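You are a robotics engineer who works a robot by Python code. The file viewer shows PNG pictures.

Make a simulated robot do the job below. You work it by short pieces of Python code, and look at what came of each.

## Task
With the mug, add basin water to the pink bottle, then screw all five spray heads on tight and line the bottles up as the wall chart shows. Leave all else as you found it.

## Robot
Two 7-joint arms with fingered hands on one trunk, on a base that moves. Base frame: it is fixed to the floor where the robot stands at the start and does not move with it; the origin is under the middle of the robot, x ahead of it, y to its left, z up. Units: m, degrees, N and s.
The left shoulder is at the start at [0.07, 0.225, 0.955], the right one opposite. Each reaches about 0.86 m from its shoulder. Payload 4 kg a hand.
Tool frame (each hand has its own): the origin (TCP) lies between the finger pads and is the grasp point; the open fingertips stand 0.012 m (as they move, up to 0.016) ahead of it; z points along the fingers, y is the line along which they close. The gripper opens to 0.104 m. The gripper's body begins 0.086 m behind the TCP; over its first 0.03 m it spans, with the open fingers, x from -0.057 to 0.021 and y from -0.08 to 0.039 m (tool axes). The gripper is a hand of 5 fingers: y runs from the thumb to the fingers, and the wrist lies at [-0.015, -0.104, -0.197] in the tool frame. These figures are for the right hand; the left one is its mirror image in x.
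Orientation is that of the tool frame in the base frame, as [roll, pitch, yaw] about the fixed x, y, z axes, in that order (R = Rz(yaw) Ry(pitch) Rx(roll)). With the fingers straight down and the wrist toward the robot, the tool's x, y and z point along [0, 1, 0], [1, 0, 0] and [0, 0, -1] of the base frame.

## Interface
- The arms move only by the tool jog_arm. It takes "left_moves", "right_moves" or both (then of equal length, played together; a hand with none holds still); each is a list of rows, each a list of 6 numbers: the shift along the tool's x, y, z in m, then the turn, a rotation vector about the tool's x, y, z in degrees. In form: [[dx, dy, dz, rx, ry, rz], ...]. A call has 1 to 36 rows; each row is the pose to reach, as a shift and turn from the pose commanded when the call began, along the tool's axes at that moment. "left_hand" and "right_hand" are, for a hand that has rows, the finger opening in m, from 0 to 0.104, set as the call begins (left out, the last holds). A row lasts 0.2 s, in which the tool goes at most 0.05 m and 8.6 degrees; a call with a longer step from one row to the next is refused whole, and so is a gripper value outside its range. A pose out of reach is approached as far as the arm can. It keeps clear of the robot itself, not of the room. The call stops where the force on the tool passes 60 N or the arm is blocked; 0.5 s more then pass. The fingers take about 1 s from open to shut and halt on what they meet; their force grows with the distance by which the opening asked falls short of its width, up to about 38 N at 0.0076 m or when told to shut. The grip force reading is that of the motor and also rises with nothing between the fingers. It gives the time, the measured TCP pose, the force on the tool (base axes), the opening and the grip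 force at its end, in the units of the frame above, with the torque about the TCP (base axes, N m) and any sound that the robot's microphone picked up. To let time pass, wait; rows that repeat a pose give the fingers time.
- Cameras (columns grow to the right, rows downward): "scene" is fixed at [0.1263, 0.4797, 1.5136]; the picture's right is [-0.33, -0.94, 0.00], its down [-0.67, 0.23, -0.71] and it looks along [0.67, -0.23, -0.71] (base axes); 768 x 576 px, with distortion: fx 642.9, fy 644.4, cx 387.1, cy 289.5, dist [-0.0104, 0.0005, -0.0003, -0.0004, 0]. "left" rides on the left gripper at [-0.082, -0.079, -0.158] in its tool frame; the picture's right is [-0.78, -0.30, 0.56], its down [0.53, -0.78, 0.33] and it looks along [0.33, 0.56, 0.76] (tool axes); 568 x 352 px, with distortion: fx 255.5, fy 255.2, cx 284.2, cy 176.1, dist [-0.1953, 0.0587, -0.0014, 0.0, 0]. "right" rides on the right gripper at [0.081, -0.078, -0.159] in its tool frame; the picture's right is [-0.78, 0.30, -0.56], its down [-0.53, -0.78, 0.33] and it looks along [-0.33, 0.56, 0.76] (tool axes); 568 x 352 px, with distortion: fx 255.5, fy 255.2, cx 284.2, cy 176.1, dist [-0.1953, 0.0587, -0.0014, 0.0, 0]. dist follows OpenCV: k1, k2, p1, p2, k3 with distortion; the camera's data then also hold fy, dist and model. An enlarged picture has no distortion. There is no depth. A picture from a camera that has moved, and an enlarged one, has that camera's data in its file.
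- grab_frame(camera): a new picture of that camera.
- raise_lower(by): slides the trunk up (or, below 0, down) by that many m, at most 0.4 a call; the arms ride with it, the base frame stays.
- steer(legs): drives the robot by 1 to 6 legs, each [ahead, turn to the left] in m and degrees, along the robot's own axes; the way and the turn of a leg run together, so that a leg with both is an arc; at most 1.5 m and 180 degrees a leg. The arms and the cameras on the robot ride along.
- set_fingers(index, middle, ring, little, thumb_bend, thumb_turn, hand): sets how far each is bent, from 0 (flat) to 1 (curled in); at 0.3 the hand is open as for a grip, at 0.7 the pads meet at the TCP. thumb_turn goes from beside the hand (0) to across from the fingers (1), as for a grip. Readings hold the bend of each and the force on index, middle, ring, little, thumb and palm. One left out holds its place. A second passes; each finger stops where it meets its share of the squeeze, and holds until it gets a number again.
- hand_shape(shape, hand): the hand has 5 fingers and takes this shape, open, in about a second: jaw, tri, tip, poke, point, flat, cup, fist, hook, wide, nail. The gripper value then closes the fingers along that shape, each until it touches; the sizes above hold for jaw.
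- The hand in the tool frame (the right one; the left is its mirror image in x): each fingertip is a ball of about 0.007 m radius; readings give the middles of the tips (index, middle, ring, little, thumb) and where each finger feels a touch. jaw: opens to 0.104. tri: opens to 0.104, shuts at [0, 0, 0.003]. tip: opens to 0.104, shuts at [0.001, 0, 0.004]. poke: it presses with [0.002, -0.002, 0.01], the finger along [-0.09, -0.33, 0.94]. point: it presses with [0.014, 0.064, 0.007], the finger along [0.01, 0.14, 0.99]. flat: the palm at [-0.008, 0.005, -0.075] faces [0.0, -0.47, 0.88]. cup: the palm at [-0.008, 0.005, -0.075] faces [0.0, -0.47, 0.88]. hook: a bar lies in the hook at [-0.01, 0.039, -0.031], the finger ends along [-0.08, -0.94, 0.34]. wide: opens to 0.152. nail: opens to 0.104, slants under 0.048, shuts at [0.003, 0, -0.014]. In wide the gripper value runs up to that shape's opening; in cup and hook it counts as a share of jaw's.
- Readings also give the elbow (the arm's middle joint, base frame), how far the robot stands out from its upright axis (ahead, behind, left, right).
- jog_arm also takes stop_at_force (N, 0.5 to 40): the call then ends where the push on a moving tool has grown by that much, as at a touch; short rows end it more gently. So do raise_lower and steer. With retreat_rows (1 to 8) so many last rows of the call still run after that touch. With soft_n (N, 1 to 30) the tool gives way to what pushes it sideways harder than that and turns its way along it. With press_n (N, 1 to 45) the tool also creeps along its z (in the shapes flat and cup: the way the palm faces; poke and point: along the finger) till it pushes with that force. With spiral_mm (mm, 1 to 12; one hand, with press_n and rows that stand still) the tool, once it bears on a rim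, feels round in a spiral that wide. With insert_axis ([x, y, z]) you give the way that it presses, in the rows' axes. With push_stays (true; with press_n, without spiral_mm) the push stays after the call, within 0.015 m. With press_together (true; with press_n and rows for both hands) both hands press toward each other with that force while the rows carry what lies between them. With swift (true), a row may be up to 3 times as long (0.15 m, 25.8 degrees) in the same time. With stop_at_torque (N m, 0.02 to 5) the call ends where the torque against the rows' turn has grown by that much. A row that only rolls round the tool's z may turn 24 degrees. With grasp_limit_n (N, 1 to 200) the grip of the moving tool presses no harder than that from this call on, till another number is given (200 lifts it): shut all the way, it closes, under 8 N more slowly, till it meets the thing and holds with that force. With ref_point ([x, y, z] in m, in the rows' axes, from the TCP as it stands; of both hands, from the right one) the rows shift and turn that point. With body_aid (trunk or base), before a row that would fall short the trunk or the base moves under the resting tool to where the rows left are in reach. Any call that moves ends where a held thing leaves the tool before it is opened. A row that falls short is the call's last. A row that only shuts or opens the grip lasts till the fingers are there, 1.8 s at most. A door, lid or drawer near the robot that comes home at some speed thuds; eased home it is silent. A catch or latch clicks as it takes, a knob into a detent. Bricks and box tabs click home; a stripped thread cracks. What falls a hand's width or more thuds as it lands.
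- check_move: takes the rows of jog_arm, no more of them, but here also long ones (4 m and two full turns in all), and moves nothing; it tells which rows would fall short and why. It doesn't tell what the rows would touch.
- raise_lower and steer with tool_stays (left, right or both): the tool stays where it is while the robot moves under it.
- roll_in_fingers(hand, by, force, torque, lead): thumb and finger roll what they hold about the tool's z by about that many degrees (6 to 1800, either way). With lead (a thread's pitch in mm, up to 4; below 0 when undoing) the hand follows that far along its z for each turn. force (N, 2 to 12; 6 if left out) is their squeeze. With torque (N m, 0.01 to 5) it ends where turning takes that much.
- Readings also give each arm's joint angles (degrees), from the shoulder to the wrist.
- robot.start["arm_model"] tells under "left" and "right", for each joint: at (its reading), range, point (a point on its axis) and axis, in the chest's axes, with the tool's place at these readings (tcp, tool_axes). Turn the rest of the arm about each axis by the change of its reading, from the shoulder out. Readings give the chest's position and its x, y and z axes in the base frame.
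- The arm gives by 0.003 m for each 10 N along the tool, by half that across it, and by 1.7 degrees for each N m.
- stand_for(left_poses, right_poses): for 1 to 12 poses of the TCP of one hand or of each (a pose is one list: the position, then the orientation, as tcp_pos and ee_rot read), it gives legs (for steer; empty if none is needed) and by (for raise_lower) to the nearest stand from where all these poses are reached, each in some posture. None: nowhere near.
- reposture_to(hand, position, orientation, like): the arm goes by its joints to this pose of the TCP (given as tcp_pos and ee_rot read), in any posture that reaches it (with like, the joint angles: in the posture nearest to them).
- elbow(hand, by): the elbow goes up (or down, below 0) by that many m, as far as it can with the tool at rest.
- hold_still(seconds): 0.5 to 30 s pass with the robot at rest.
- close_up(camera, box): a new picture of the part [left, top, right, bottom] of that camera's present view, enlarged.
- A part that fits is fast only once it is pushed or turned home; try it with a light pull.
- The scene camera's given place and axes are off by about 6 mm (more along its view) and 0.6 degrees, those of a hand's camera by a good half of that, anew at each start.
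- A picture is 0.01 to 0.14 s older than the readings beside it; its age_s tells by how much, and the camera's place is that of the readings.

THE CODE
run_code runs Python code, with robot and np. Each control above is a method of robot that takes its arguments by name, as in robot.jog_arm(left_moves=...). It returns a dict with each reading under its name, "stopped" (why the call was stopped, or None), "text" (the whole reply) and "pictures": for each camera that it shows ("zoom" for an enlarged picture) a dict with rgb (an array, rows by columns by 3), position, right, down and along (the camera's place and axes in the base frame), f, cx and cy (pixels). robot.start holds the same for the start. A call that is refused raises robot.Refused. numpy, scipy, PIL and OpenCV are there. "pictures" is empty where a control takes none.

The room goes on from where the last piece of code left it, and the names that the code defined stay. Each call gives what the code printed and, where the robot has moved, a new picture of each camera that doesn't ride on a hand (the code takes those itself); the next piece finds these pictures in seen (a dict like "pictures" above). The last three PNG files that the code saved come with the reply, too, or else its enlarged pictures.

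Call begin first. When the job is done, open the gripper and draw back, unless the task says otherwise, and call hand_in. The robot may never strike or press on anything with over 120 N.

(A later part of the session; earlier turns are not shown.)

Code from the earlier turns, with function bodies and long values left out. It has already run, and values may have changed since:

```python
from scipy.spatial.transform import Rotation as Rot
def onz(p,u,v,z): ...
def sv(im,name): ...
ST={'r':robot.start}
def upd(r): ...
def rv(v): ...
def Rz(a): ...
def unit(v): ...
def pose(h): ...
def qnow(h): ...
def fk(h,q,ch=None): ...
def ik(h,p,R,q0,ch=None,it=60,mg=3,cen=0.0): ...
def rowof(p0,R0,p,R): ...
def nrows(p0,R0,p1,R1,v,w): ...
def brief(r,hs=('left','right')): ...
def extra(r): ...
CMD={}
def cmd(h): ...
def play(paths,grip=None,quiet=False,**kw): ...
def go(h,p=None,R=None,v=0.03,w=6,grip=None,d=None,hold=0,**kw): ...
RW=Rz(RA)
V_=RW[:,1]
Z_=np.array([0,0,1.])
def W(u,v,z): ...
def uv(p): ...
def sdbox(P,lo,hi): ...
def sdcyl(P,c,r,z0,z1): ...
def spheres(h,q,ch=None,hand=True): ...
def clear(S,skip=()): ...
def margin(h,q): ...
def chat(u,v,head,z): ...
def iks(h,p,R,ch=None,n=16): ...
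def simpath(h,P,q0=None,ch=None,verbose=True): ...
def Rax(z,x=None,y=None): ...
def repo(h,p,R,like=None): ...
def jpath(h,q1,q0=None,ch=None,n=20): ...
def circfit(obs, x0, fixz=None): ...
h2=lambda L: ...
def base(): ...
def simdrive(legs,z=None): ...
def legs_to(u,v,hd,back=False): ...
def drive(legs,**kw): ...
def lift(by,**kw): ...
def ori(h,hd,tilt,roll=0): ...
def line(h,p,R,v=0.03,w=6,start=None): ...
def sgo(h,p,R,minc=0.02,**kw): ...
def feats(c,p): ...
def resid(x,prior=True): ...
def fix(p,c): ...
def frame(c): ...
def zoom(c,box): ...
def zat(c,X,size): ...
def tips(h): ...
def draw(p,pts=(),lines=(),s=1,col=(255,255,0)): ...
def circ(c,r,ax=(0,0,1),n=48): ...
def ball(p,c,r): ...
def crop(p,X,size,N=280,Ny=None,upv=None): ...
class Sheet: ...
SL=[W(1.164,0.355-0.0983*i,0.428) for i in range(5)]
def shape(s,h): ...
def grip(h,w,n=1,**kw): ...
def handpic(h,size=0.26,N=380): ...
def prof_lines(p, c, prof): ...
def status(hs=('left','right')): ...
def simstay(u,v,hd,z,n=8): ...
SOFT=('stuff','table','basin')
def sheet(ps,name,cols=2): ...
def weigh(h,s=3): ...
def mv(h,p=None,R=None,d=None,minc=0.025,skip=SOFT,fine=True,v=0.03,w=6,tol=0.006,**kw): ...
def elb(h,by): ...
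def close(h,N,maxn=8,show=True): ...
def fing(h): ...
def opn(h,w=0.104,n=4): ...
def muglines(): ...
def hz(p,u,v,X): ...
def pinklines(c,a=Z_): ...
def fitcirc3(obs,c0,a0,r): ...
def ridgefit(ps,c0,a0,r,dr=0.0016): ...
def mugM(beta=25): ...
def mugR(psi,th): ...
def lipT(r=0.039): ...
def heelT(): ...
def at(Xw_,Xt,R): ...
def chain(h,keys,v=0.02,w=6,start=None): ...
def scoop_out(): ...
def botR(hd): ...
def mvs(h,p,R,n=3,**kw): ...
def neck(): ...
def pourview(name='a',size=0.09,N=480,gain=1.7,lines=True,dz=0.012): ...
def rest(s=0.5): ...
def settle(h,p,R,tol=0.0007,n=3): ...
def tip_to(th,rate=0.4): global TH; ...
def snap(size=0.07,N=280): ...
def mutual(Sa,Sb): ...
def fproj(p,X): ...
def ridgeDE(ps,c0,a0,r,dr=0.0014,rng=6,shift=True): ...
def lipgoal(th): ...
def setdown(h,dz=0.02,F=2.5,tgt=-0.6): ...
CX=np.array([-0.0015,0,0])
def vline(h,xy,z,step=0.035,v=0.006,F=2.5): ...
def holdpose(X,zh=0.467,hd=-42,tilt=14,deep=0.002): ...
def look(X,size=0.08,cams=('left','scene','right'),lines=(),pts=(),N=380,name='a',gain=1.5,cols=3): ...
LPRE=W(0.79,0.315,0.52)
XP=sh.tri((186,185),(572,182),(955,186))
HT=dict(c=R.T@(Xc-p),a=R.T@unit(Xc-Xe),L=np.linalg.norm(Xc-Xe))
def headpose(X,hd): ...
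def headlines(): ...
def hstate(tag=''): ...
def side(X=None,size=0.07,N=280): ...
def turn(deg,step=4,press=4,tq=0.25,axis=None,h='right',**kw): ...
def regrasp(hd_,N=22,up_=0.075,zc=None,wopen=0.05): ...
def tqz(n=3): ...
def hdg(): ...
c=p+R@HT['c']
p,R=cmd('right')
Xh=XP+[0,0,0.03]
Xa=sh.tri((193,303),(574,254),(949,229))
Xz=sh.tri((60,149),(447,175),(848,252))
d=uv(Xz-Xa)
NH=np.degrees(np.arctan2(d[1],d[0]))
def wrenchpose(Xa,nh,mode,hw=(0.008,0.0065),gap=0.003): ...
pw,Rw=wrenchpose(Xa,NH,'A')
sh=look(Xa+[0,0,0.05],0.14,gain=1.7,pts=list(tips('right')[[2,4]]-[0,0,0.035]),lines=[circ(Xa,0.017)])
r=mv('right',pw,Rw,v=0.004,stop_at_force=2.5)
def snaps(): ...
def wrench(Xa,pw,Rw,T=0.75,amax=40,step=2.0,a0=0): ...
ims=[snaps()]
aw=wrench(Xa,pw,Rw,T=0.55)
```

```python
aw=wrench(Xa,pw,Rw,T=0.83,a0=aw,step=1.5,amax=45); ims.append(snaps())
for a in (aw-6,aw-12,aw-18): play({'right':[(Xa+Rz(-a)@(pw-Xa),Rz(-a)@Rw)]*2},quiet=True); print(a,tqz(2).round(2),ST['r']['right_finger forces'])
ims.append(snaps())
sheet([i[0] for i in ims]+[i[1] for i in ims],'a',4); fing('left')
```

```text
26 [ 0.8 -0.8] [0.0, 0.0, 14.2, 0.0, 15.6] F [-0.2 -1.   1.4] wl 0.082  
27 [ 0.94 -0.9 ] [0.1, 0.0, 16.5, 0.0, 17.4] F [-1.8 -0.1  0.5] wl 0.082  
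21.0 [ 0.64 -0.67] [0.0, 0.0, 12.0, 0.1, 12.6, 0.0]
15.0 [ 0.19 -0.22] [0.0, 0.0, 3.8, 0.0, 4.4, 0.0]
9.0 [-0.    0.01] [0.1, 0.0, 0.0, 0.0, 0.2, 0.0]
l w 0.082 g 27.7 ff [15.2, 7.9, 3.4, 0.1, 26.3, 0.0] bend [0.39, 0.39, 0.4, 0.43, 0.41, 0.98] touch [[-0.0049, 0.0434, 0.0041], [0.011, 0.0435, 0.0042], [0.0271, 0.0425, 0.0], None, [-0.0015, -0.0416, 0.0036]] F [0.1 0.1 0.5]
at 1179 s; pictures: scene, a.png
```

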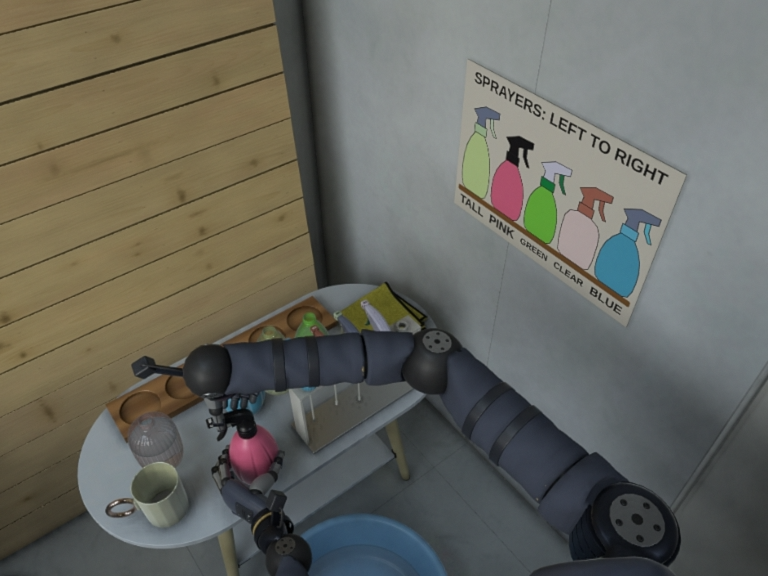

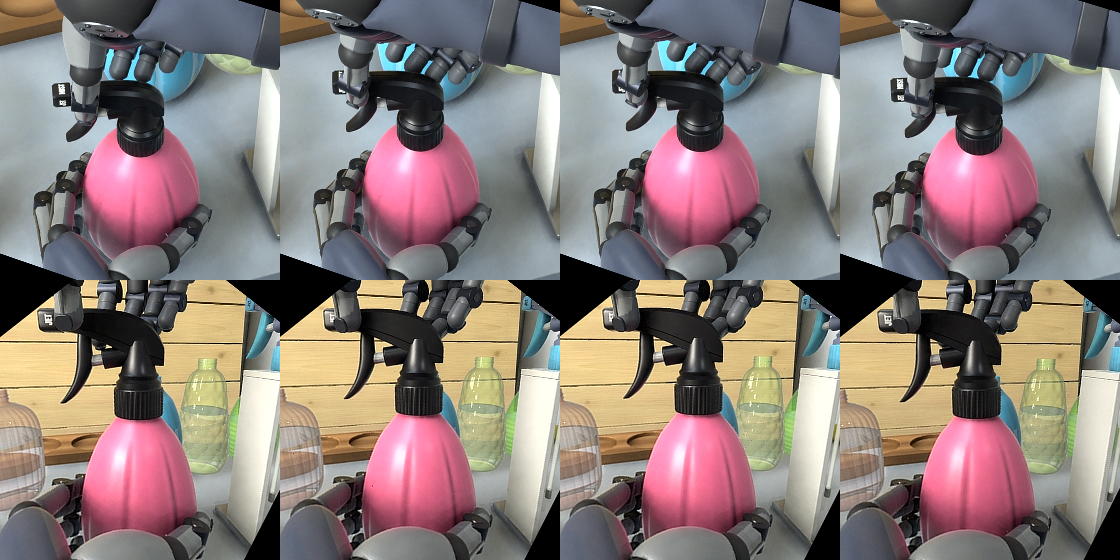

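```python
a=5; play({'right':[(Xa+Rz(-a)@(pw-Xa),Rz(-a)@Rw)]*2},quiet=True); opn('right',0.05,3)
r=mv('right',d=[0,0,0.06],v=0.008,stop_at_force=3,fine=False); assert not r['stopped']
opn('left',0.104,4); rest(); CMD.pop('left',None); p,R=pose('left')
r=mv('left',p-R[:,2]*0.08,v=0.01,fine=False,stop_at_force=3); assert not r['stopped']
mv('left',LPRE,fine=False)
mvs('right',W(0.96,0.16,0.72),ori('right',70,85),2); rest(); status()
zT=[zat(c,SL[i],0.17) for c in ('scene','right') for i in range(5)]
LN=[circ(s,0.04) for s in SL]
sh=Sheet(zT,SL*2,0.12,N=260,cols=5,name='a',gain=1.6,lines=LN)
```

```text
l uv [0.7885 0.3173 0.5207] q [45, 14, -70, 92, -18, -38, 147] clr (0.04, 'shelf', 6) F [-0.2 -0.3 -0.4] M [-0.01  0.   -0.01] w 0.1004 g 0.1
r uv [0.9602 0.1594 0.7202] q [104, 43, -86, 72, 61, -92, 74] clr (0.199, 'wall', 6) F [ 0.9 -0.2 -0.7] M [-0.04  0.04  0.  ] w 0.0495 g 0.0
at 1199 s; pictures: scene, a.png
```

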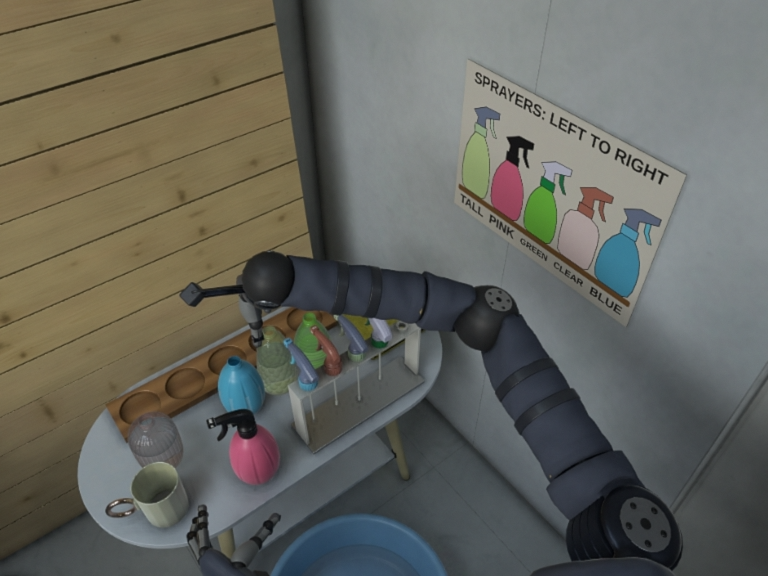

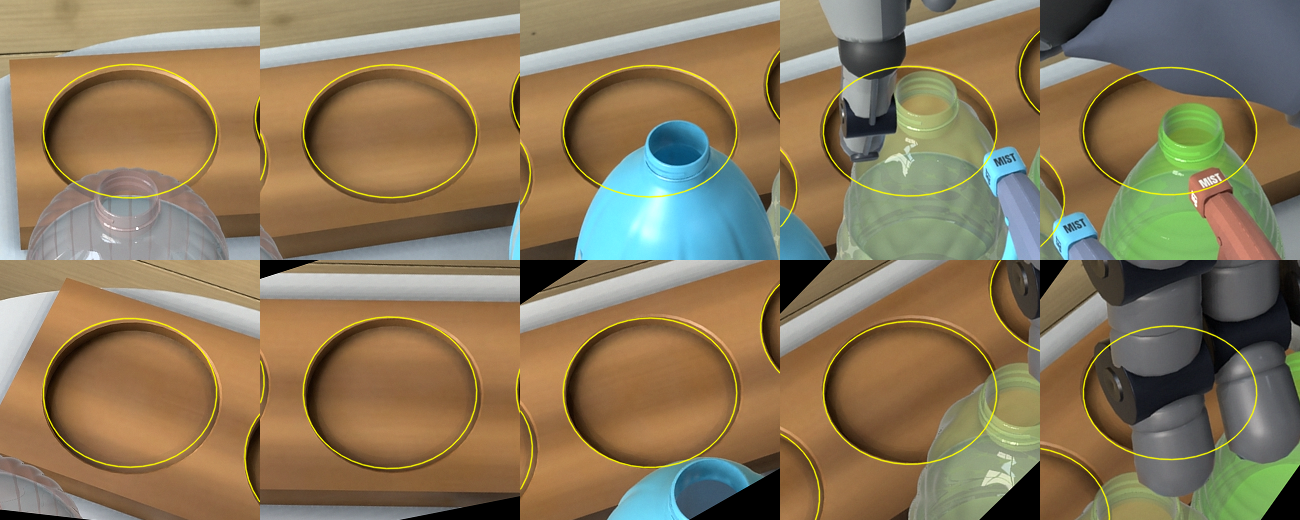

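```python
elb('left',-0.12)
ch0=(np.array([0,0,0.76]),np.eye(3))
for q in ([20,15,-60,100,0,-30,100],[15,15,-50,110,30,-50,80],[25,10,-50,110,0,-60,100],[10,20,-45,115,40,-60,60]):
    q=np.array(q,float); x,X,P,A=fk('left',q,ch0); S=np.vstack([spheres('left',q,ch0),np.r_[x,0.065]])
    print(q,'tcp',x.round(2),'z',X[:,2].round(2),'x',X[:,0].round(2),'elb',P[3].round(2),'wr',P[5].round(2),'rmax',(np.hypot(S[:,0],S[:,1])+S[:,3]).max().round(2))
for th in (60,70,80):
    ch=chat(0.195,0.165,th,0.76)
    for i in range(5):
        out=[]
        for lean in (0,6):
            R=ori('right',95,90); R=rv(-lean*V_)@R; q,e=ik('right',np.r_[SL[i][:2],0.575],R,[100,30,-90,30,70,-60,70],ch); out.append('%.3f q4=%.0f'%(e,q[3]))
        print(th,i+1,out)
```

```text
elbow left [0.2826 0.4173 0.458 ] [21, -5, -35, 92, 0, -33, 90] left hand out of reach, approached as far as the arm can: row 1
[ 20.  15. -60. 100.   0. -30. 100.] tcp [ 0.46 -0.15  0.41] z [ 0.03 -0.9  -0.44] x [-0.01  0.44 -0.9 ] elb [0.19 0.29 0.46] wr [0.35 0.03 0.48] rmax 0.55
[ 15.  15. -50. 110.  30. -50.  80.] tcp [ 0.4  -0.14  0.42] z [-0.22 -0.87 -0.44] x [-0.23  0.48 -0.84] elb [0.17 0.3  0.45] wr [0.34 0.05 0.53] rmax 0.49
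[ 25.  10. -50. 110.   0. -60. 100.] tcp [ 0.52 -0.11  0.49] z [ 0.23 -0.81 -0.54] x [-0.2   0.5  -0.84] elb [0.22 0.27 0.47] wr [0.37 0.03 0.59] rmax 0.6
[ 10.  20. -45. 115.  40. -60.  60.] tcp [ 0.35 -0.08  0.39] z [-0.39 -0.72 -0.58] x [-0.08  0.65 -0.76] elb [0.14 0.32 0.45] wr [0.33 0.09 0.52] rmax 0.43
60 1 ['0.042 q4=10', '0.010 q4=11']
60 2 ['0.005 q4=7', '0.000 q4=31']
60 3 ['0.000 q4=21', '0.000 q4=39']
60 4 ['0.000 q4=11', '0.000 q4=36']
60 5 ['0.015 q4=10', '0.000 q4=13']
70 1 ['0.011 q4=8', '0.000 q4=22']
70 2 ['0.000 q4=22', '0.000 q4=40']
70 3 ['0.000 q4=28', '0.000 q4=43']
70 4 ['0.000 q4=7', '0.000 q4=35']
70 5 ['0.020 q4=8', '0.005 q4=7']
80 1 ['0.005 q4=7', '0.000 q4=31']
80 2 ['0.000 q4=25', '0.000 q4=41']
80 3 ['0.000 q4=23', '0.000 q4=40']
80 4 ['0.008 q4=7', '0.000 q4=26']
80 5 ['0.032 q4=7', '0.018 q4=10']
at 1204 s; pictures: scene
```

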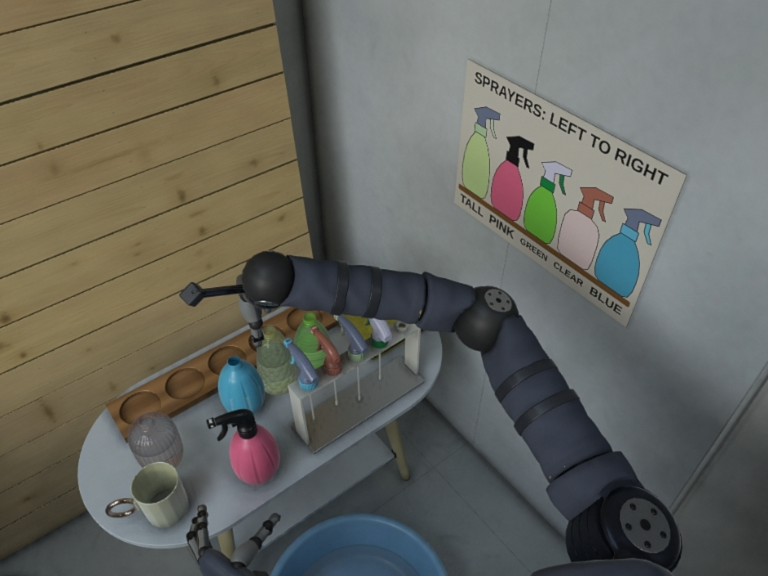

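```python
QT=np.array([15,15,-50,110,30,-50,80.])
def tuckleft():
    x,X,_,_=fk('left',QT); mvs('left',x,X,4); status(('left',))
tuckleft()
def gotop(X,hd_,z,wopen=0.05):
    """hover top-down over axis X at TCP height z, turning in steps"""
    p,R=cmd('right'); cur=np.degrees(np.arctan2(*uv(R[:,0])[1::-1])); cur=cur+360 if cur<-90 else cur
    Rn=ori('right',hd_,90); pt=np.r_[X[:2],z]-Rn@CX
    n=max(1,int(np.ceil(abs(hd_-cur)/45)),int(np.ceil(np.linalg.norm(pt-p)/0.1)))
    for i,s in enumerate(np.linspace(0,1,n+1)[1:]):
        mv('right',p+(pt-p)*s,ori('right',cur+(hd_-cur)*s,90),fine=False,w=8,grip=wopen if i==0 else None)
    settle('right',pt,Rn,tol=0.001,n=1); return pt,Rn
def grabcollar(Xb,hd_,N=18):
    """Xb: collar bottom centre"""
    pt,Rn=gotop(Xb,hd_,Xb[2]+0.09); pn=np.r_[pt[:2],Xb[2]+0.0155]
    r=mv('right',pn+[0,0,0.004],Rn,v=0.008,stop_at_force=2.5,fine=False); assert not r['stopped']
    settle('right',pn,Rn,tol=0.001,n=2); close('right',N); rest(); CMD.pop('right',None)
    p,R=pose('right'); HT['c']=R.T@(Xb-p); HT['a']=R.T@Z_
def letgo(up_=0.075,w=0.05):
    opn('right',0.036,3); opn('right',w,3); rest(); CMD.pop('right',None)
    r=mv('right',d=[0,0,up_],v=0.008,stop_at_force=3,fine=False); assert not r['stopped']
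def headlook(Xb,nh,name='a',cams=('scene','right'),size=0.16):
    n=RW@Rz(nh)[:,0]
    return look(Xb+[0,0,0.035],size,cams=cams,gain=1.7,name=name,lines=[circ(Xb,0.017),circ(Xb+[0,0,0.02],0.017)],pts=[Xb+0.055*n+[0,0,0.064]])
Xa=np.r_[Xa[:2],0.5388]
gotop(Xa,98,0.64); sh=headlook(Xa,79)
```

```text
l uv [0.6127 0.2255 0.4195] q [18, 17, -54, 110, 29, -48, 84] clr (0.082, 'shelf', 6) F [-0.2 -0.8  0.3] M [ 0.    0.01 -0.04] w 0.1004 g 0.0
at 1216 s; pictures: scene, a.png
```

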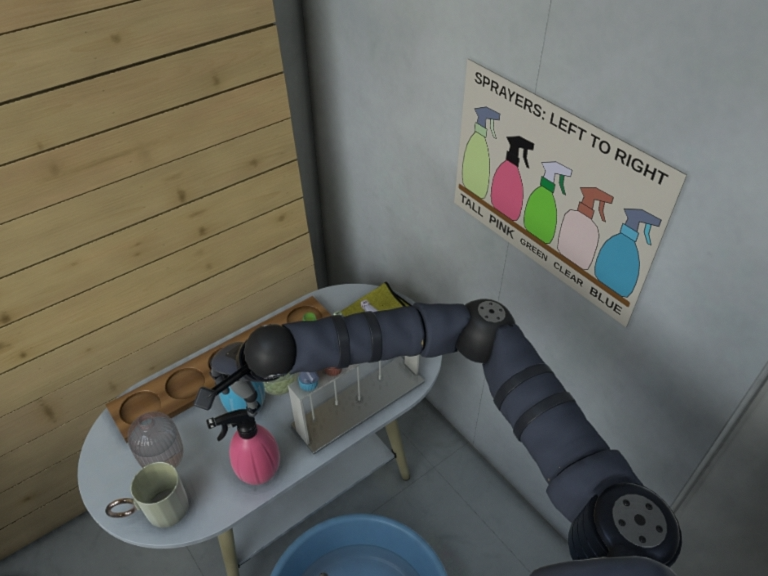

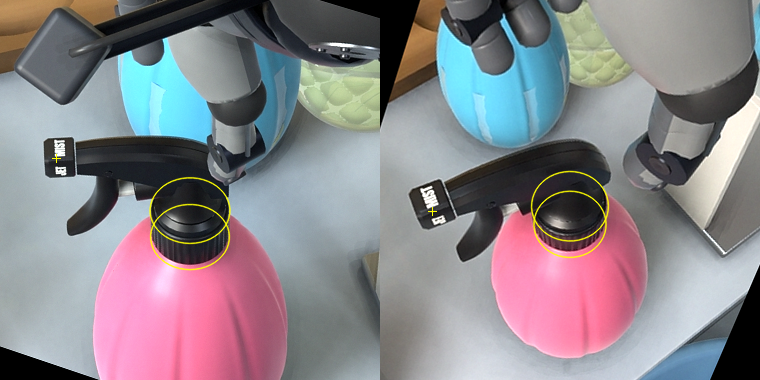

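```python
Xa=Xa+W(0.001,0,0)
grabcollar(Xa,98,16); r=turn(80,step=5,press=0,tq=0.3); hstate(); letgo()
gotop(Xa,180,0.64); sh=headlook(Xa,-1)
```

```text
r w 0.0249 g 10.9 ff [6.4, 3.2, 0.0, 0.0, 9.4, 0.0] bend [0.6, 0.62, 0.66, 0.66, 0.58, 1.0] touch [[0.0045, 0.0146, 0.0039], [-0.0082, 0.0136, 0.0042], None, None, [0.0005, -0.0177, 0.0022]] F [-0.6 -0.2  0.1]
Traceback (most recent call last):
  File "code99", line 3, in <module>
    grabcollar(Xa,98,16); r=turn(80,step=5,press=0,tq=0.3); hstate(); letgo()
    ~~~~~~~~~~^^^^^^^^^^
  File "code98", line 18, in grabcollar
    settle('right',pn,Rn,tol=0.001,n=2); close('right',N); rest(); CMD.pop('right',None)
                                         ~~~~~^^^^^^^^^^^
  File "code36", line 11, in close
    if not ok: raise RuntimeError('no firm grip')
               ^^^^^^^^^^^^^^^^^^^^^^^^^^^^^^^^^^
RuntimeError: no firm grip
at 1236 s; pictures: scene
```

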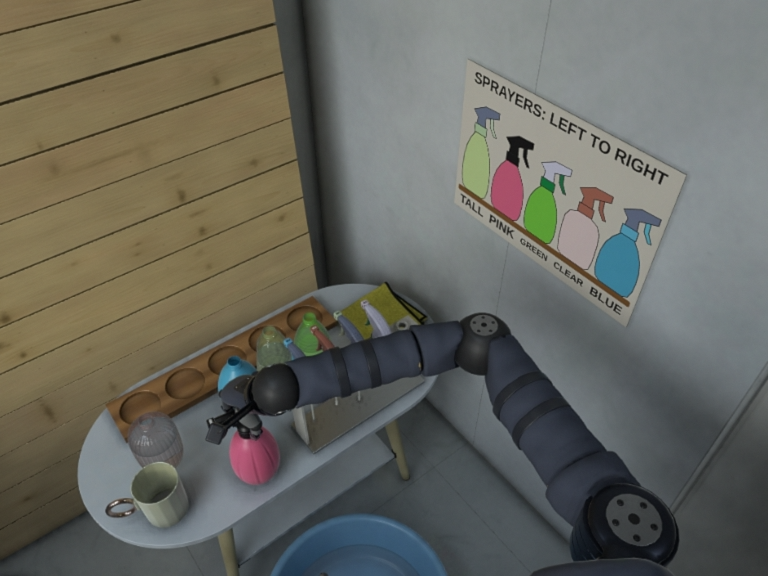

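```python
rest(); fing('right'); CMD.pop('right',None); p,R=pose('right'); HT['c']=R.T@(Xa-p); HT['a']=R.T@Z_
a0=zat('right',Xa+[0,0,0.01],0.12); a1=zat('scene',Xa+[0,0,0.01],0.12)
r=turn(80,step=5,press=0,tq=0.3); hstate(); fing('right'); letgo()
gotop(Xa,180,0.64); sh=headlook(Xa,-1); Sheet([a0,a1],Xa+[0,0,0.01],0.08,N=300,name='b',gain=1.8)
```

```text
r w 0.0254 g 11.3 ff [6.4, 3.1, 0.0, 0.1, 9.4, 0.0] bend [0.6, 0.62, 0.66, 0.66, 0.57, 1.0] touch [[0.0046, 0.015, 0.0038], [-0.0078, 0.0137, 0.0039], None, None, [0.0003, -0.0167, 0.0019]] F [ 0.3 -0.7  1.3]
 collar [0.9035 0.2293 0.539 ] hd 17.8 FR [-0.4 -1.6  1.2] MR [-0.05 -0.02  0.01] FL [ 0.5  0.  -0.3] ML [-0.04  0.01 -0.01] w 0.024 0.1004 q [88, 18, -87, 48, 57, -113, 124]
r w 0.024 g 15.7 ff [10.3, 5.3, 0.1, 0.1, 13.2, 0.1] bend [0.6, 0.62, 0.66, 0.66, 0.58, 1.0] touch [[0.0056, 0.015, 0.0033], [-0.0075, 0.0145, 0.0042], None, None, [-0.0003, -0.0168, 0.002]] F [-0.4 -1.6  1.2]
at 1261 s; pictures: scene, a.png, b.png
```

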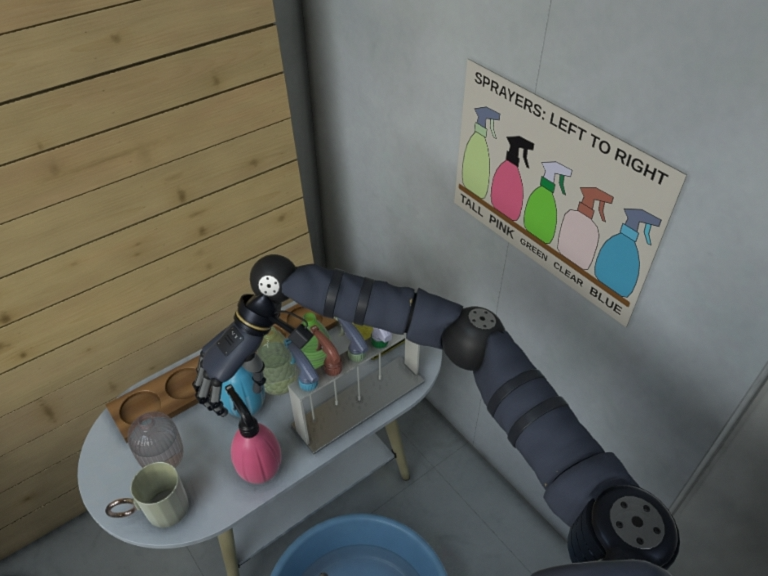

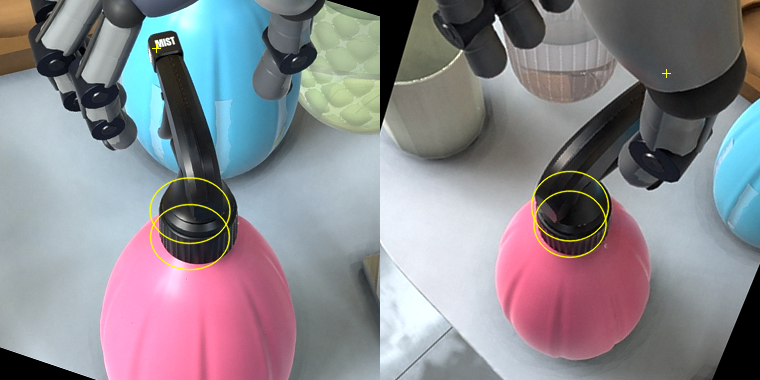

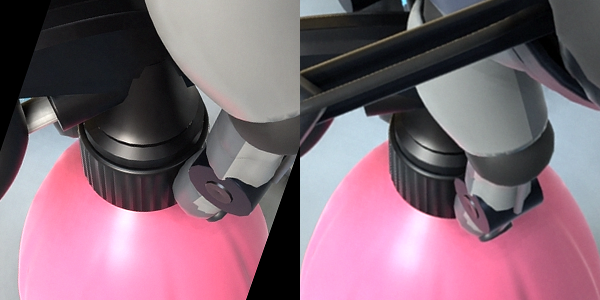

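```python
def close(h,N,maxn=8,show=True,need=0.6):
    prev=None
    for i in range(maxn):
        r=grip(h,0.0,2 if i==0 else 4,grasp_limit_n=N); ff=r[h+'_finger forces']
        ok=r[h+'_finger_force']>need*min(N,36) and ff[4]>0.4*min(N,36) and sum(ff[:4])>0.4*min(N,36)
        w=r[h+'_gripper_width']
        if ok and prev is not None and abs(w-prev)<0.0012: break
        prev=w if ok else None
    if show: fing(h)
    if not ok: raise RuntimeError('no firm grip')
    return r
Xa=onz(*sh.ob(198,232),0.5388); print(uv(Xa),uv(onz(*sh.ob(572,220),0.5388))); Xa=(Xa+onz(*sh.ob(572,220),0.5388))/2
grabcollar(Xa,186,22)
mv('right',d=[0,0,0.012],v=0.004,fine=False); print(weigh('right',3)); fing('right')
turn(90,step=4,press=0,tq=0); print(weigh('right',2)); fing('right'); hstate()
def botlines(H=0.134,r=0.044,zr=0.055,rb=0.03):
    p,R=pose('right'); c=p+R@HT['c']; return [circ(c,0.017),circ(c-[0,0,H-zr],r),circ(c-[0,0,H],rb)]
p,R=pose('right'); c=p+R@HT['c']
sh=look(c-[0,0,0.05],0.22,cams=('scene','right','left'),lines=botlines())
```

```text
[0.9072 0.2266 0.5388] [0.9079 0.2309 0.5388]
r w 0.0205 g 21.9 ff [14.7, 5.7, 0.0, 0.0, 20.4, 0.0] bend [0.6, 0.63, 0.67, 0.67, 0.59, 1.0] touch [[0.0054, 0.016, 0.0042], [-0.0075, 0.0129, 0.0032], None, None, [0.0004, -0.0164, 0.0009]] F [-1.3  0.9  0.8]
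[ 0.07 -0.03 -4.96]
r w 0.0205 g 21.5 ff [14.4, 6.1, 0.1, 0.1, 19.7, 0.1] bend [0.6, 0.63, 0.67, 0.67, 0.59, 1.0] touch [[0.0044, 0.0159, 0.0037], [-0.0083, 0.0131, 0.0033], None, None, [0.0005, -0.0163, 0.0024]] F [ 0.5 -0.8 -4.1]
[-0.06 -0.07 -4.67]
r w 0.0182 g 21.6 ff [14.0, 5.7, 0.0, 0.0, 20.3, 0.0] bend [0.59, 0.63, 0.69, 0.68, 0.59, 1.0] touch [[0.0077, 0.0159, 0.0053], [-0.0093, 0.0119, 0.0042], None, None, [-0.0002, -0.0167, 0.0019]] F [-0.8 -0.8 -5. ]
 collar [0.9065 0.2275 0.551 ] hd 96.3 FR [-0.1 -0.  -4.7] MR [-0.02  0.05  0.02] FL [-0.1  0.   0.1] ML [ 0.04 -0.    0.01] w 0.0182 0.1004 q [99, 44, -102, 87, 62, -69, 72]
at 1289 s; pictures: scene, a.png
```

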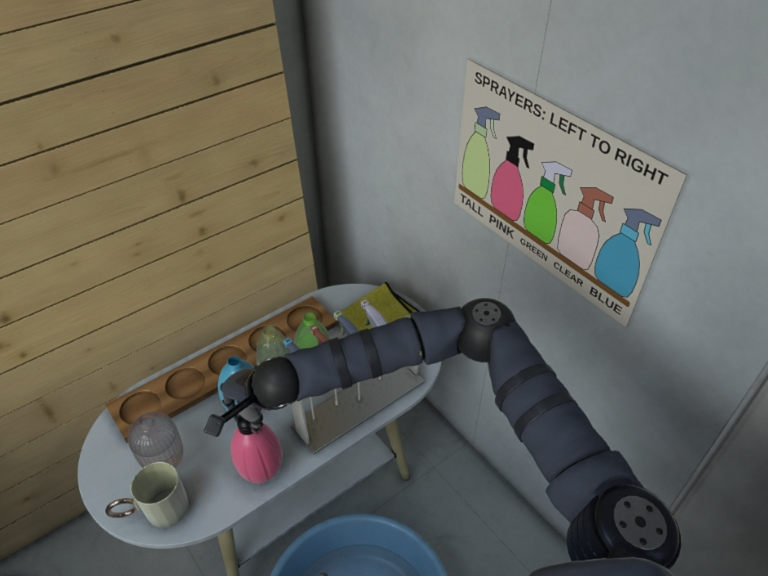

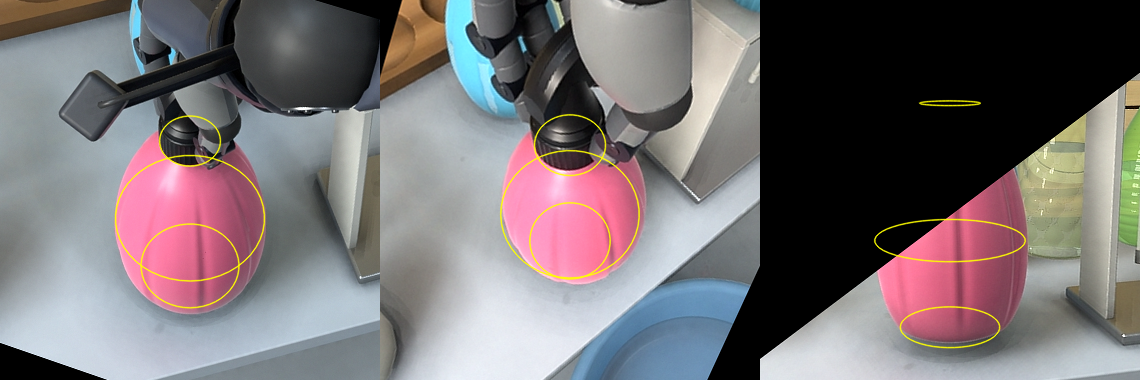

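```python
for i in range(5):
    r=rest(4); print(r['right_gripper_width'],r['right_finger forces'],r['right_bend'],np.array(r['right_fingertips'])[[0,1,4]].tolist(),r['right_mean force'])
p,R=pose('right'); c=p+R@HT['c']
sh=look(c+[0,0,0.01],0.08,cams=('scene','right'),lines=botlines(),gain=1.9)
```

```text
0.0181 [14.5, 6.5, 0.0, 0.1, 20.2, 0.1] [0.59, 0.64, 0.69, 0.68, 0.59, 1.0] [[0.0073, 0.0203, 0.0055], [-0.0118, 0.0152, 0.0038], [-0.0015, -0.0198, 0.0018]] [0.07, -0.11, -4.78]
0.0153 [15.8, 7.9, 0.0, 0.0, 21.6, 0.0] [0.59, 0.64, 0.7, 0.69, 0.62, 1.0] [[0.006, 0.0205, 0.0056], [-0.0116, 0.0144, 0.0053], [-0.0013, -0.0197, 0.0028]] [0.05, 0.02, -4.91]
0.016 [14.9, 5.7, 0.0, 0.7, 20.8, 0.1] [0.59, 0.64, 0.7, 0.7, 0.62, 1.0] [[0.0082, 0.0203, 0.0046], [-0.012, 0.0153, 0.0042], [-0.0023, -0.0184, 0.0031]] [0.1, 0.0, -4.8]
0.0158 [15.6, 5.7, 0.0, 0.3, 21.0, 0.0] [0.59, 0.64, 0.7, 0.7, 0.62, 1.0] [[0.0082, 0.0203, 0.0046], [-0.0118, 0.0133, 0.0043], [-0.0016, -0.0191, 0.0032]] [-0.18, -0.09, -4.83]
0.0153 [16.6, 5.8, 0.0, 0.0, 20.4, 0.0] [0.59, 0.64, 0.7, 0.7, 0.62, 1.0] [[0.0082, 0.0203, 0.0046], [-0.0118, 0.0133, 0.0043], [-0.0011, -0.0193, 0.0041]] [0.08, 0.09, -4.92]
at 1313 s; pictures: scene, a.png
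```

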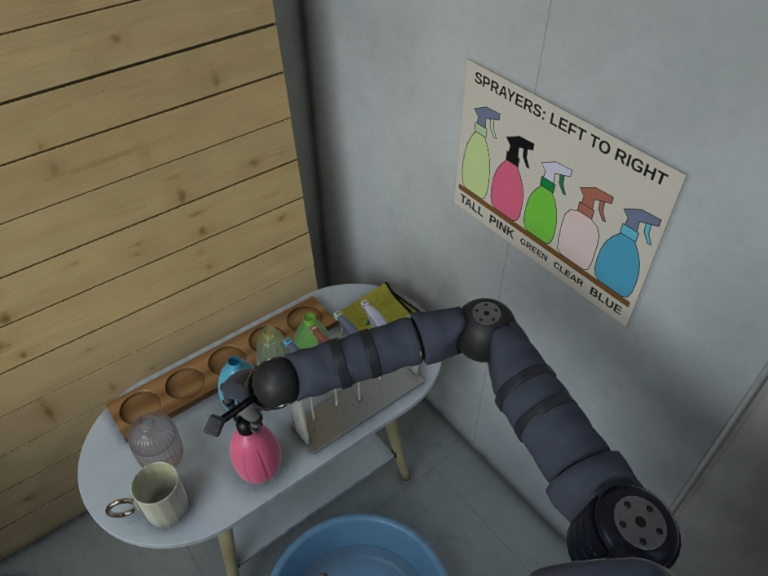

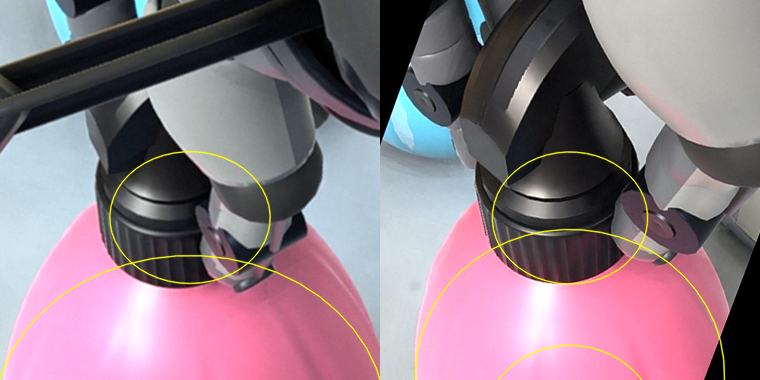

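```python
setdown('right',F=3.5); letgo(0.08,w=0.05)
gotop(Xa,90,0.645,wopen=0.04); sh=headlook(Xa,-90)
```

```text
>> stopped in row 9 (right hand): the force on the tool changed by as much as was asked; the commanded pose now lies on the row's line, as far along as the tool got
stopped: stopped in row 9 (right hand): the force on the tool changed by as muc
  z 0.5588 F [-0.08 -0.11 -3.25]
  z 0.5579 F [-0.04 -0.09 -2.56]
  z 0.5577 F [-0.15 -0.39 -0.24]
at 1334 s; pictures: scene, a.png
```

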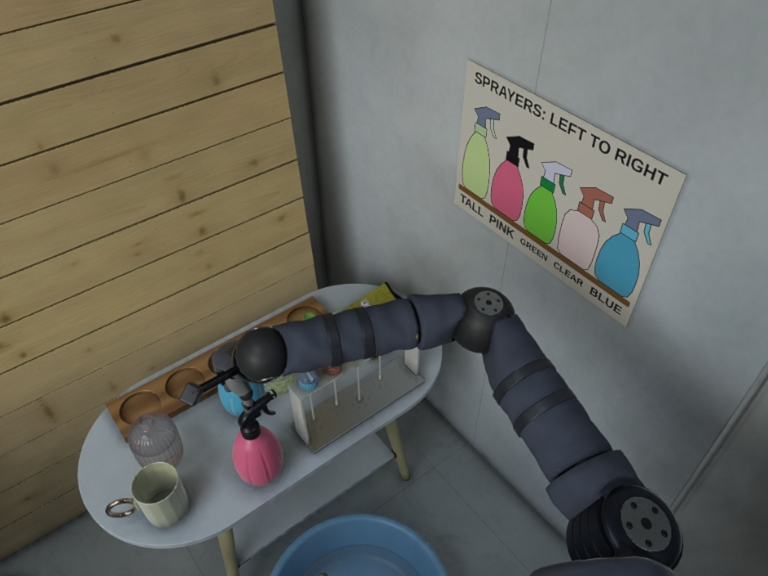

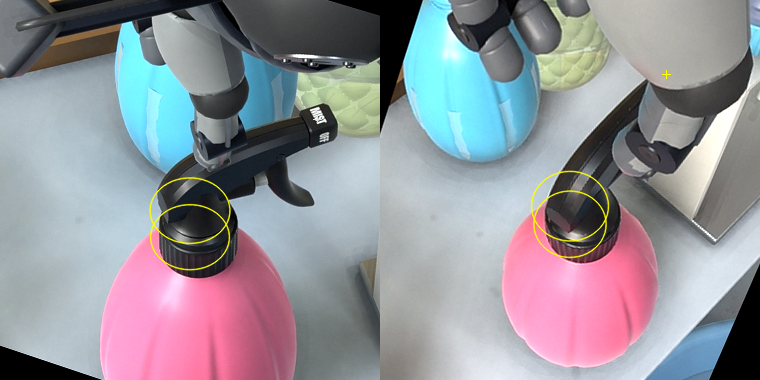

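```python
def measure_head(sh,cpts,npts,zb):
    Xb=np.mean([onz(*sh.ob(*c),zb) for c in cpts],0); Xz=np.mean([onz(*sh.ob(*c),zb+0.066) for c in npts],0); d=uv(Xz-Xb); nh=np.degrees(np.arctan2(d[1],d[0]))
    print('axis',uv(Xb),[uv(onz(*sh.ob(*c),zb))[:2] for c in cpts],'nozzle %.0f'%nh,np.hypot(*d[:2]).round(4)); return Xb,nh
Xa,NH=measure_head(sh,[(198,245),(583,230)],[(321,124)],0.5388)
def bodypose(Xb,nh,rev=True,hz=0.0595,fw=0.002):
    n=RW@Rz(nh)[:,0]; R=ori('right',nh+180,98) if rev else ori('right',nh,90)
    return Xb+n*fw+[0,0,hz],R
def grabbody(Xb,nh,N=20,rev=True,hz=0.0595,fw=0.002,wo=0.036):
    p,R=bodypose(Xb,nh,rev,hz,fw); mv('right',p+[0,0,0.035],R,grip=wo)
    r=mv('right',p,R,v=0.005,stop_at_force=2.5,fine=False); assert not r['stopped']
    settle('right',p,R,tol=0.001,n=2); close('right',N); rest(); CMD.pop('right',None)
    p,R=pose('right'); HT['c']=R.T@(Xb-p); HT['a']=R.T@Z_; HT['n']=R.T@(RW@Rz(nh)[:,0])
grabbody(Xa,NH)
mv('right',d=[0,0,0.012],v=0.004,fine=False)
for i in range(4):
    r=rest(4); print(r['right_gripper_width'],r['right_finger forces'],r['right_bend'],np.array(r['right_fingertips'])[[0,1,4]].tolist(),r['right_mean force'])
p,R=pose('right'); c=p+R@HT['c']
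sh=look(c-[0,0,0.03],0.24,cams=('scene','right','left'),lines=botlines(),gain=1.7)
```

```text
axis [0.9014 0.2266 0.5388] [array([0.9023, 0.2265]), array([0.9006, 0.2267])] nozzle -88 0.0533
r w 0.005 g 20.1 ff [13.6, 3.6, 3.4, 0.1, 20.4, 0.0] bend [0.68, 0.7, 0.7, 0.71, 0.64, 1.0] touch [[0.0089, 0.0047, 0.004], [-0.0114, 0.0028, 0.0024], [-0.0266, 0.0017, 0.0003], None, [0.0012, -0.0099, 0.003]] F [ 0.5 -0.7  0.5]
0.0029 [12.7, 3.1, 4.1, 0.0, 19.8, 0.1] [0.67, 0.69, 0.7, 0.71, 0.65, 1.0] [[0.0054, 0.0089, 0.0053], [-0.0114, 0.0082, 0.0038], [0.0003, -0.0131, 0.0026]] [0.07, 0.06, -4.8]
0.0037 [12.5, 2.9, 3.0, 0.0, 18.4, 0.0] [0.67, 0.68, 0.7, 0.71, 0.65, 1.0] [[0.0038, 0.0088, 0.0052], [-0.0112, 0.0084, 0.0038], [-0.0019, -0.0147, 0.0027]] [-0.01, 0.04, -4.94]
0.004 [13.1, 2.3, 2.8, 0.0, 18.2, 0.1] [0.67, 0.69, 0.7, 0.71, 0.65, 1.0] [[0.0051, 0.0093, 0.0052], [-0.0101, 0.0089, 0.0036], [-0.0001, -0.0143, 0.0031]] [0.03, 0.06, -4.9]
0.0034 [12.9, 2.7, 2.4, 0.1, 17.9, 0.0] [0.67, 0.68, 0.7, 0.71, 0.65, 1.0] [[0.0037, 0.0096, 0.0041], [-0.0107, 0.009, 0.0048], [-0.0022, -0.0143, 0.0027]] [-0.06, 0.08, -4.95]
at 1368 s; pictures: scene, a.png
```

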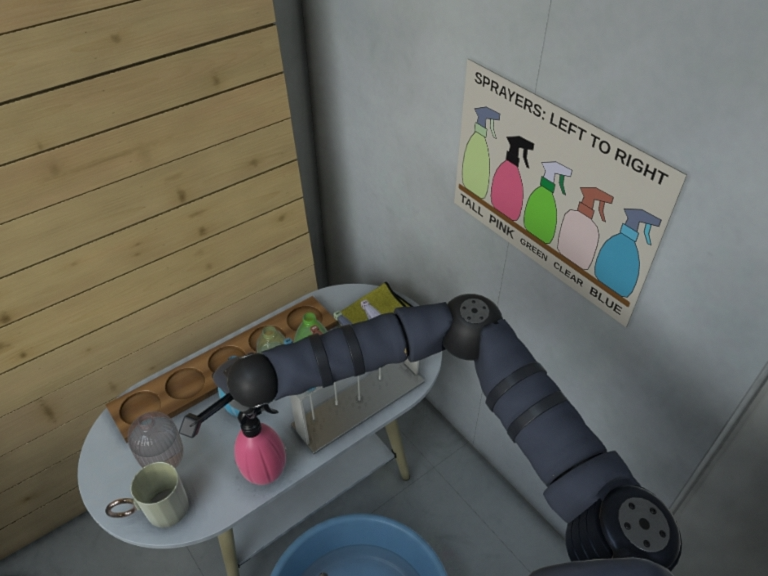

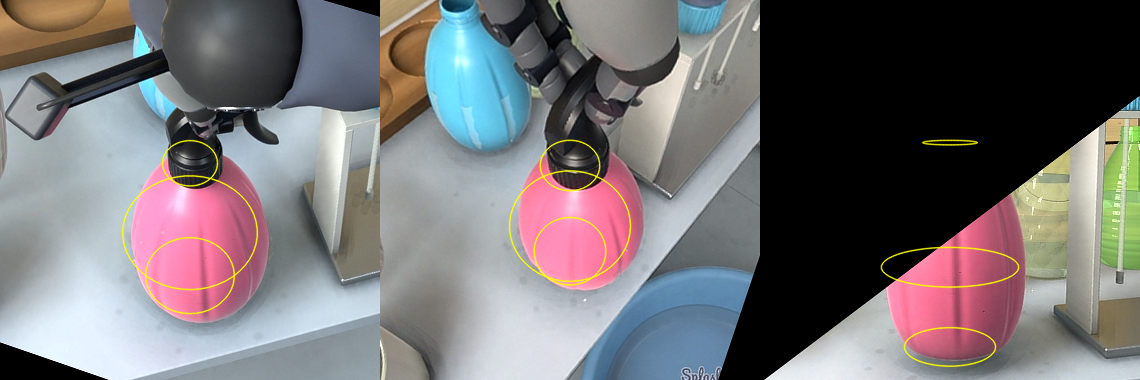

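```python
z1=zat('scene',W(0.89,0.22,0.405),0.25); z2=zat('scene',c+W(0,-0.03,0.04),0.12); z3=zat('right',W(0.87,0.22,0.405),0.2)
def enh(p,g=2.2):
    a=p['rgb'].astype(float); m=np.median(a); return np.clip((a-m)*g+140,0,255).astype(np.uint8)
sheet([enh(z1),np.clip(z2['rgb']*1.7,0,255).astype(np.uint8)],'a'); sv(enh(z3),'b')
print([l for l in ST['r']['text'].split('\n') if l.split(':')[0] not in robot.start])
```

```text
['left_mean force: [-0.08, 0.06, 0.03]', 'right_mean force: [-0.06, 0.08, -4.95]', 'right_touch: [[0.0035, 0.0048, 0.0041], [-0.0107, 0.0038, 0.0038], [-0.0278, 0.0033, -0.0009], -, [-0.0014, -0.0089, 0.0037]]']
at 1372 s; pictures: a.png, b.png
```

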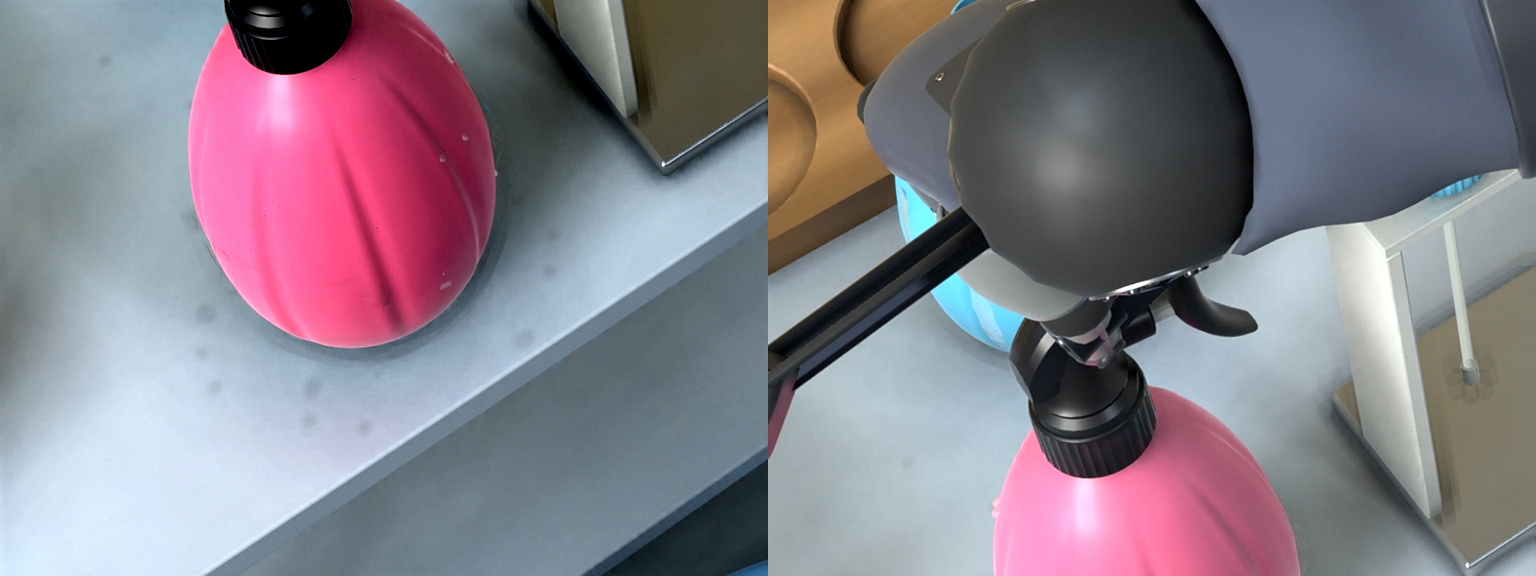

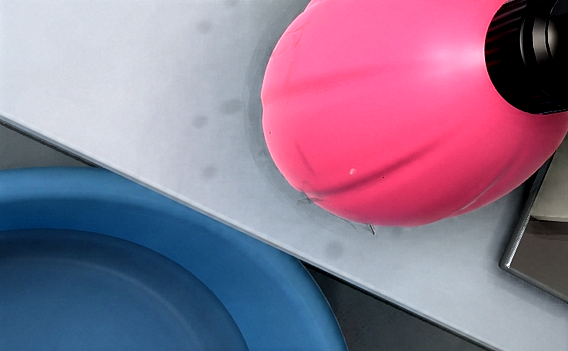

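```python
def hoff(sh,offs):
    """horizontal world offset from sideways pixel offsets {tile:px}"""
    A=[];b=[]
    for i,px in offs.items():
        c_=sh.c[i]; A.append(c_['right'][:2]); b.append(px*sh_size(sh,i))
    return np.r_[np.linalg.lstsq(np.array(A),np.array(b),rcond=None)[0],0]
def sh_size(sh,i,X=None): return sh.size/sh.N
sh.size=0.24
ob=hoff(sh,{0:10.5,1:10.5,2:6}); oc=hoff(sh,{0:5,1:9}); print(uv(ob),uv(oc))
def turnbase(th,z=None):
    b=base(); h='right'; q=qnow(h); p,R=pose(h); w=(9,); me=0; wl=(9,)
    for s in np.linspace(0,1,12):
        ch=chat(b[0],b[1],b[2]+(th-b[2])*s,b[3]); q,e=ik(h,p,R,q,ch); me=max(me,e); w=min(w,clear(spheres(h,q,ch),SOFT))
        x=fk('left',qnow('left'),ch)[0]; wl=min(wl,clear(np.vstack([spheres('left',qnow('left'),ch),np.r_[x,0.065]])))
    print('turnbase',me,w,wl,q.round()); assert me<0.002 and w[0]>0.03 and wl[0]>0.03
    r=upd(robot.steer(legs=[[0,float(th-b[2])]],tool_stays='right')); CMD.clear(); print(r['stopped'],base()); assert not r['stopped']
def trunk(z,stay='right'):
    r=upd(robot.raise_lower(by=float(z-base()[3]),tool_stays=stay)); CMD.clear(); assert not r['stopped'],r['stopped']
mv('right',d=W(0.02,0.025,0.02),v=0.01,fine=False)
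trunk(0.83); turnbase(70); status(); fing('right')
```

```text
[-0.0056 -0.0039  0.    ] [-0.0063 -0.0014  0.    ]
turnbase 2.7291548625939695e-05 (0.242, 'wall', 6) (0.082, 'shelf', 16) [ 110.  107. -105.  109.   48.  -90.   66.]
None [ 0.192   0.1592 71.2838  0.8276]
l uv [0.4513 0.4955 0.4861] q [18, 17, -53, 110, 29, -49, 84] clr (0.08, 'shelf', 16) F [ 0.6 -0.4 -0.4] M [ 0.02 -0.01 -0.02] w 0.1004 g 0.1
r uv [0.919  0.267  0.6307] q [107, 107, -103, 109, 49, -89, 66] clr (0.258, 'wall', 6) F [-0.3 -0.2 -5.1] M [-0.06 -0.04 -0.01] w 0.0032 g 20.1
r w 0.0032 g 20.1 ff [12.3, 3.8, 3.0, 0.0, 18.8, 0.0] bend [0.68, 0.69, 0.69, 0.71, 0.65, 1.0] touch [[0.0093, 0.0031, 0.0041], [-0.0116, 0.0035, 0.0043], [-0.0276, 0.0036, 0.0001], None, [0.001, -0.0099, 0.0026]] F [-0.3 -0.2 -5.1]
at 1386 s; pictures: scene
```

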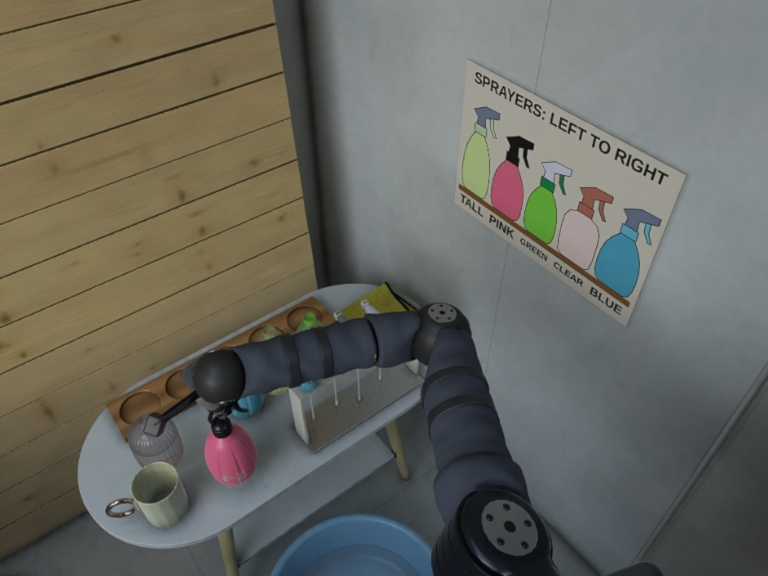

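```python
p,R=pose('right'); HT['c']=HT['c']+R.T@oc; BOT=HT['c']+R.T@(ob-oc-np.array([0,0,0.134]))
def botlines(H=0.134,r=0.044,zr=0.055,rb=0.03):
    p,R=pose('right'); c=p+R@HT['c']; b=p+R@BOT; return [circ(c,0.017),circ(b+(c-b)*zr/H,r),circ(b,rb)]
def carry(X,v=0.015,**kw):
    R=cmd('right')[1]; return mv('right',np.array(X)-R@BOT,R,v=v,fine=False,**kw)
carry(W(0.95,0.268,0.525)); carry(W(1.11,0.266,0.525)); carry(W(1.135,0.26,0.45)); carry(SL[1]+[0,0,0.012]); settle('right',*cmd('right')); status(('right',)); fing('right')
sh=look(SL[1]+[0,0,0.05],0.22,cams=('scene','right'),lines=botlines()+[circ(SL[1],0.04)],N=480)
```

```text
Traceback (most recent call last):
  File "code107", line 7, in <module>
    carry(W(0.95,0.268,0.525)); carry(W(1.11,0.266,0.525)); carry(W(1.135,0.26,0.45)); carry(SL[1]+[0,0,0.012]); settle('right',*cmd('right')); status(('right',)); fing('right')
                                                                                       ~~~~~^^^^^^^^^^^^^^^^^^^
  File "code107", line 6, in carry
    R=cmd('right')[1]; return mv('right',np.array(X)-R@BOT,R,v=v,fine=False,**kw)
                              ~~^^^^^^^^^^^^^^^^^^^^^^^^^^^^^^^^^^^^^^^^^^^^^^^^^
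  File "code33", line 9, in mv
    if me>0.003 or wc[0]<minc: raise RuntimeError('not moved %s err %.4f %s q %s'%(h,me,wc,q.round()))
                               ^^^^^^^^^^^^^^^^^^^^^^^^^^^^^^^^^^^^^^^^^^^^^^^^^^^^^^^^^^^^^^^^^^^^^^^
RuntimeError: not moved right err 0.0045 (0.089, 'wood', 16) q [ 90.  65. -88.   7.  73. -54.  13.]
at 1398 s; pictures: scene
```

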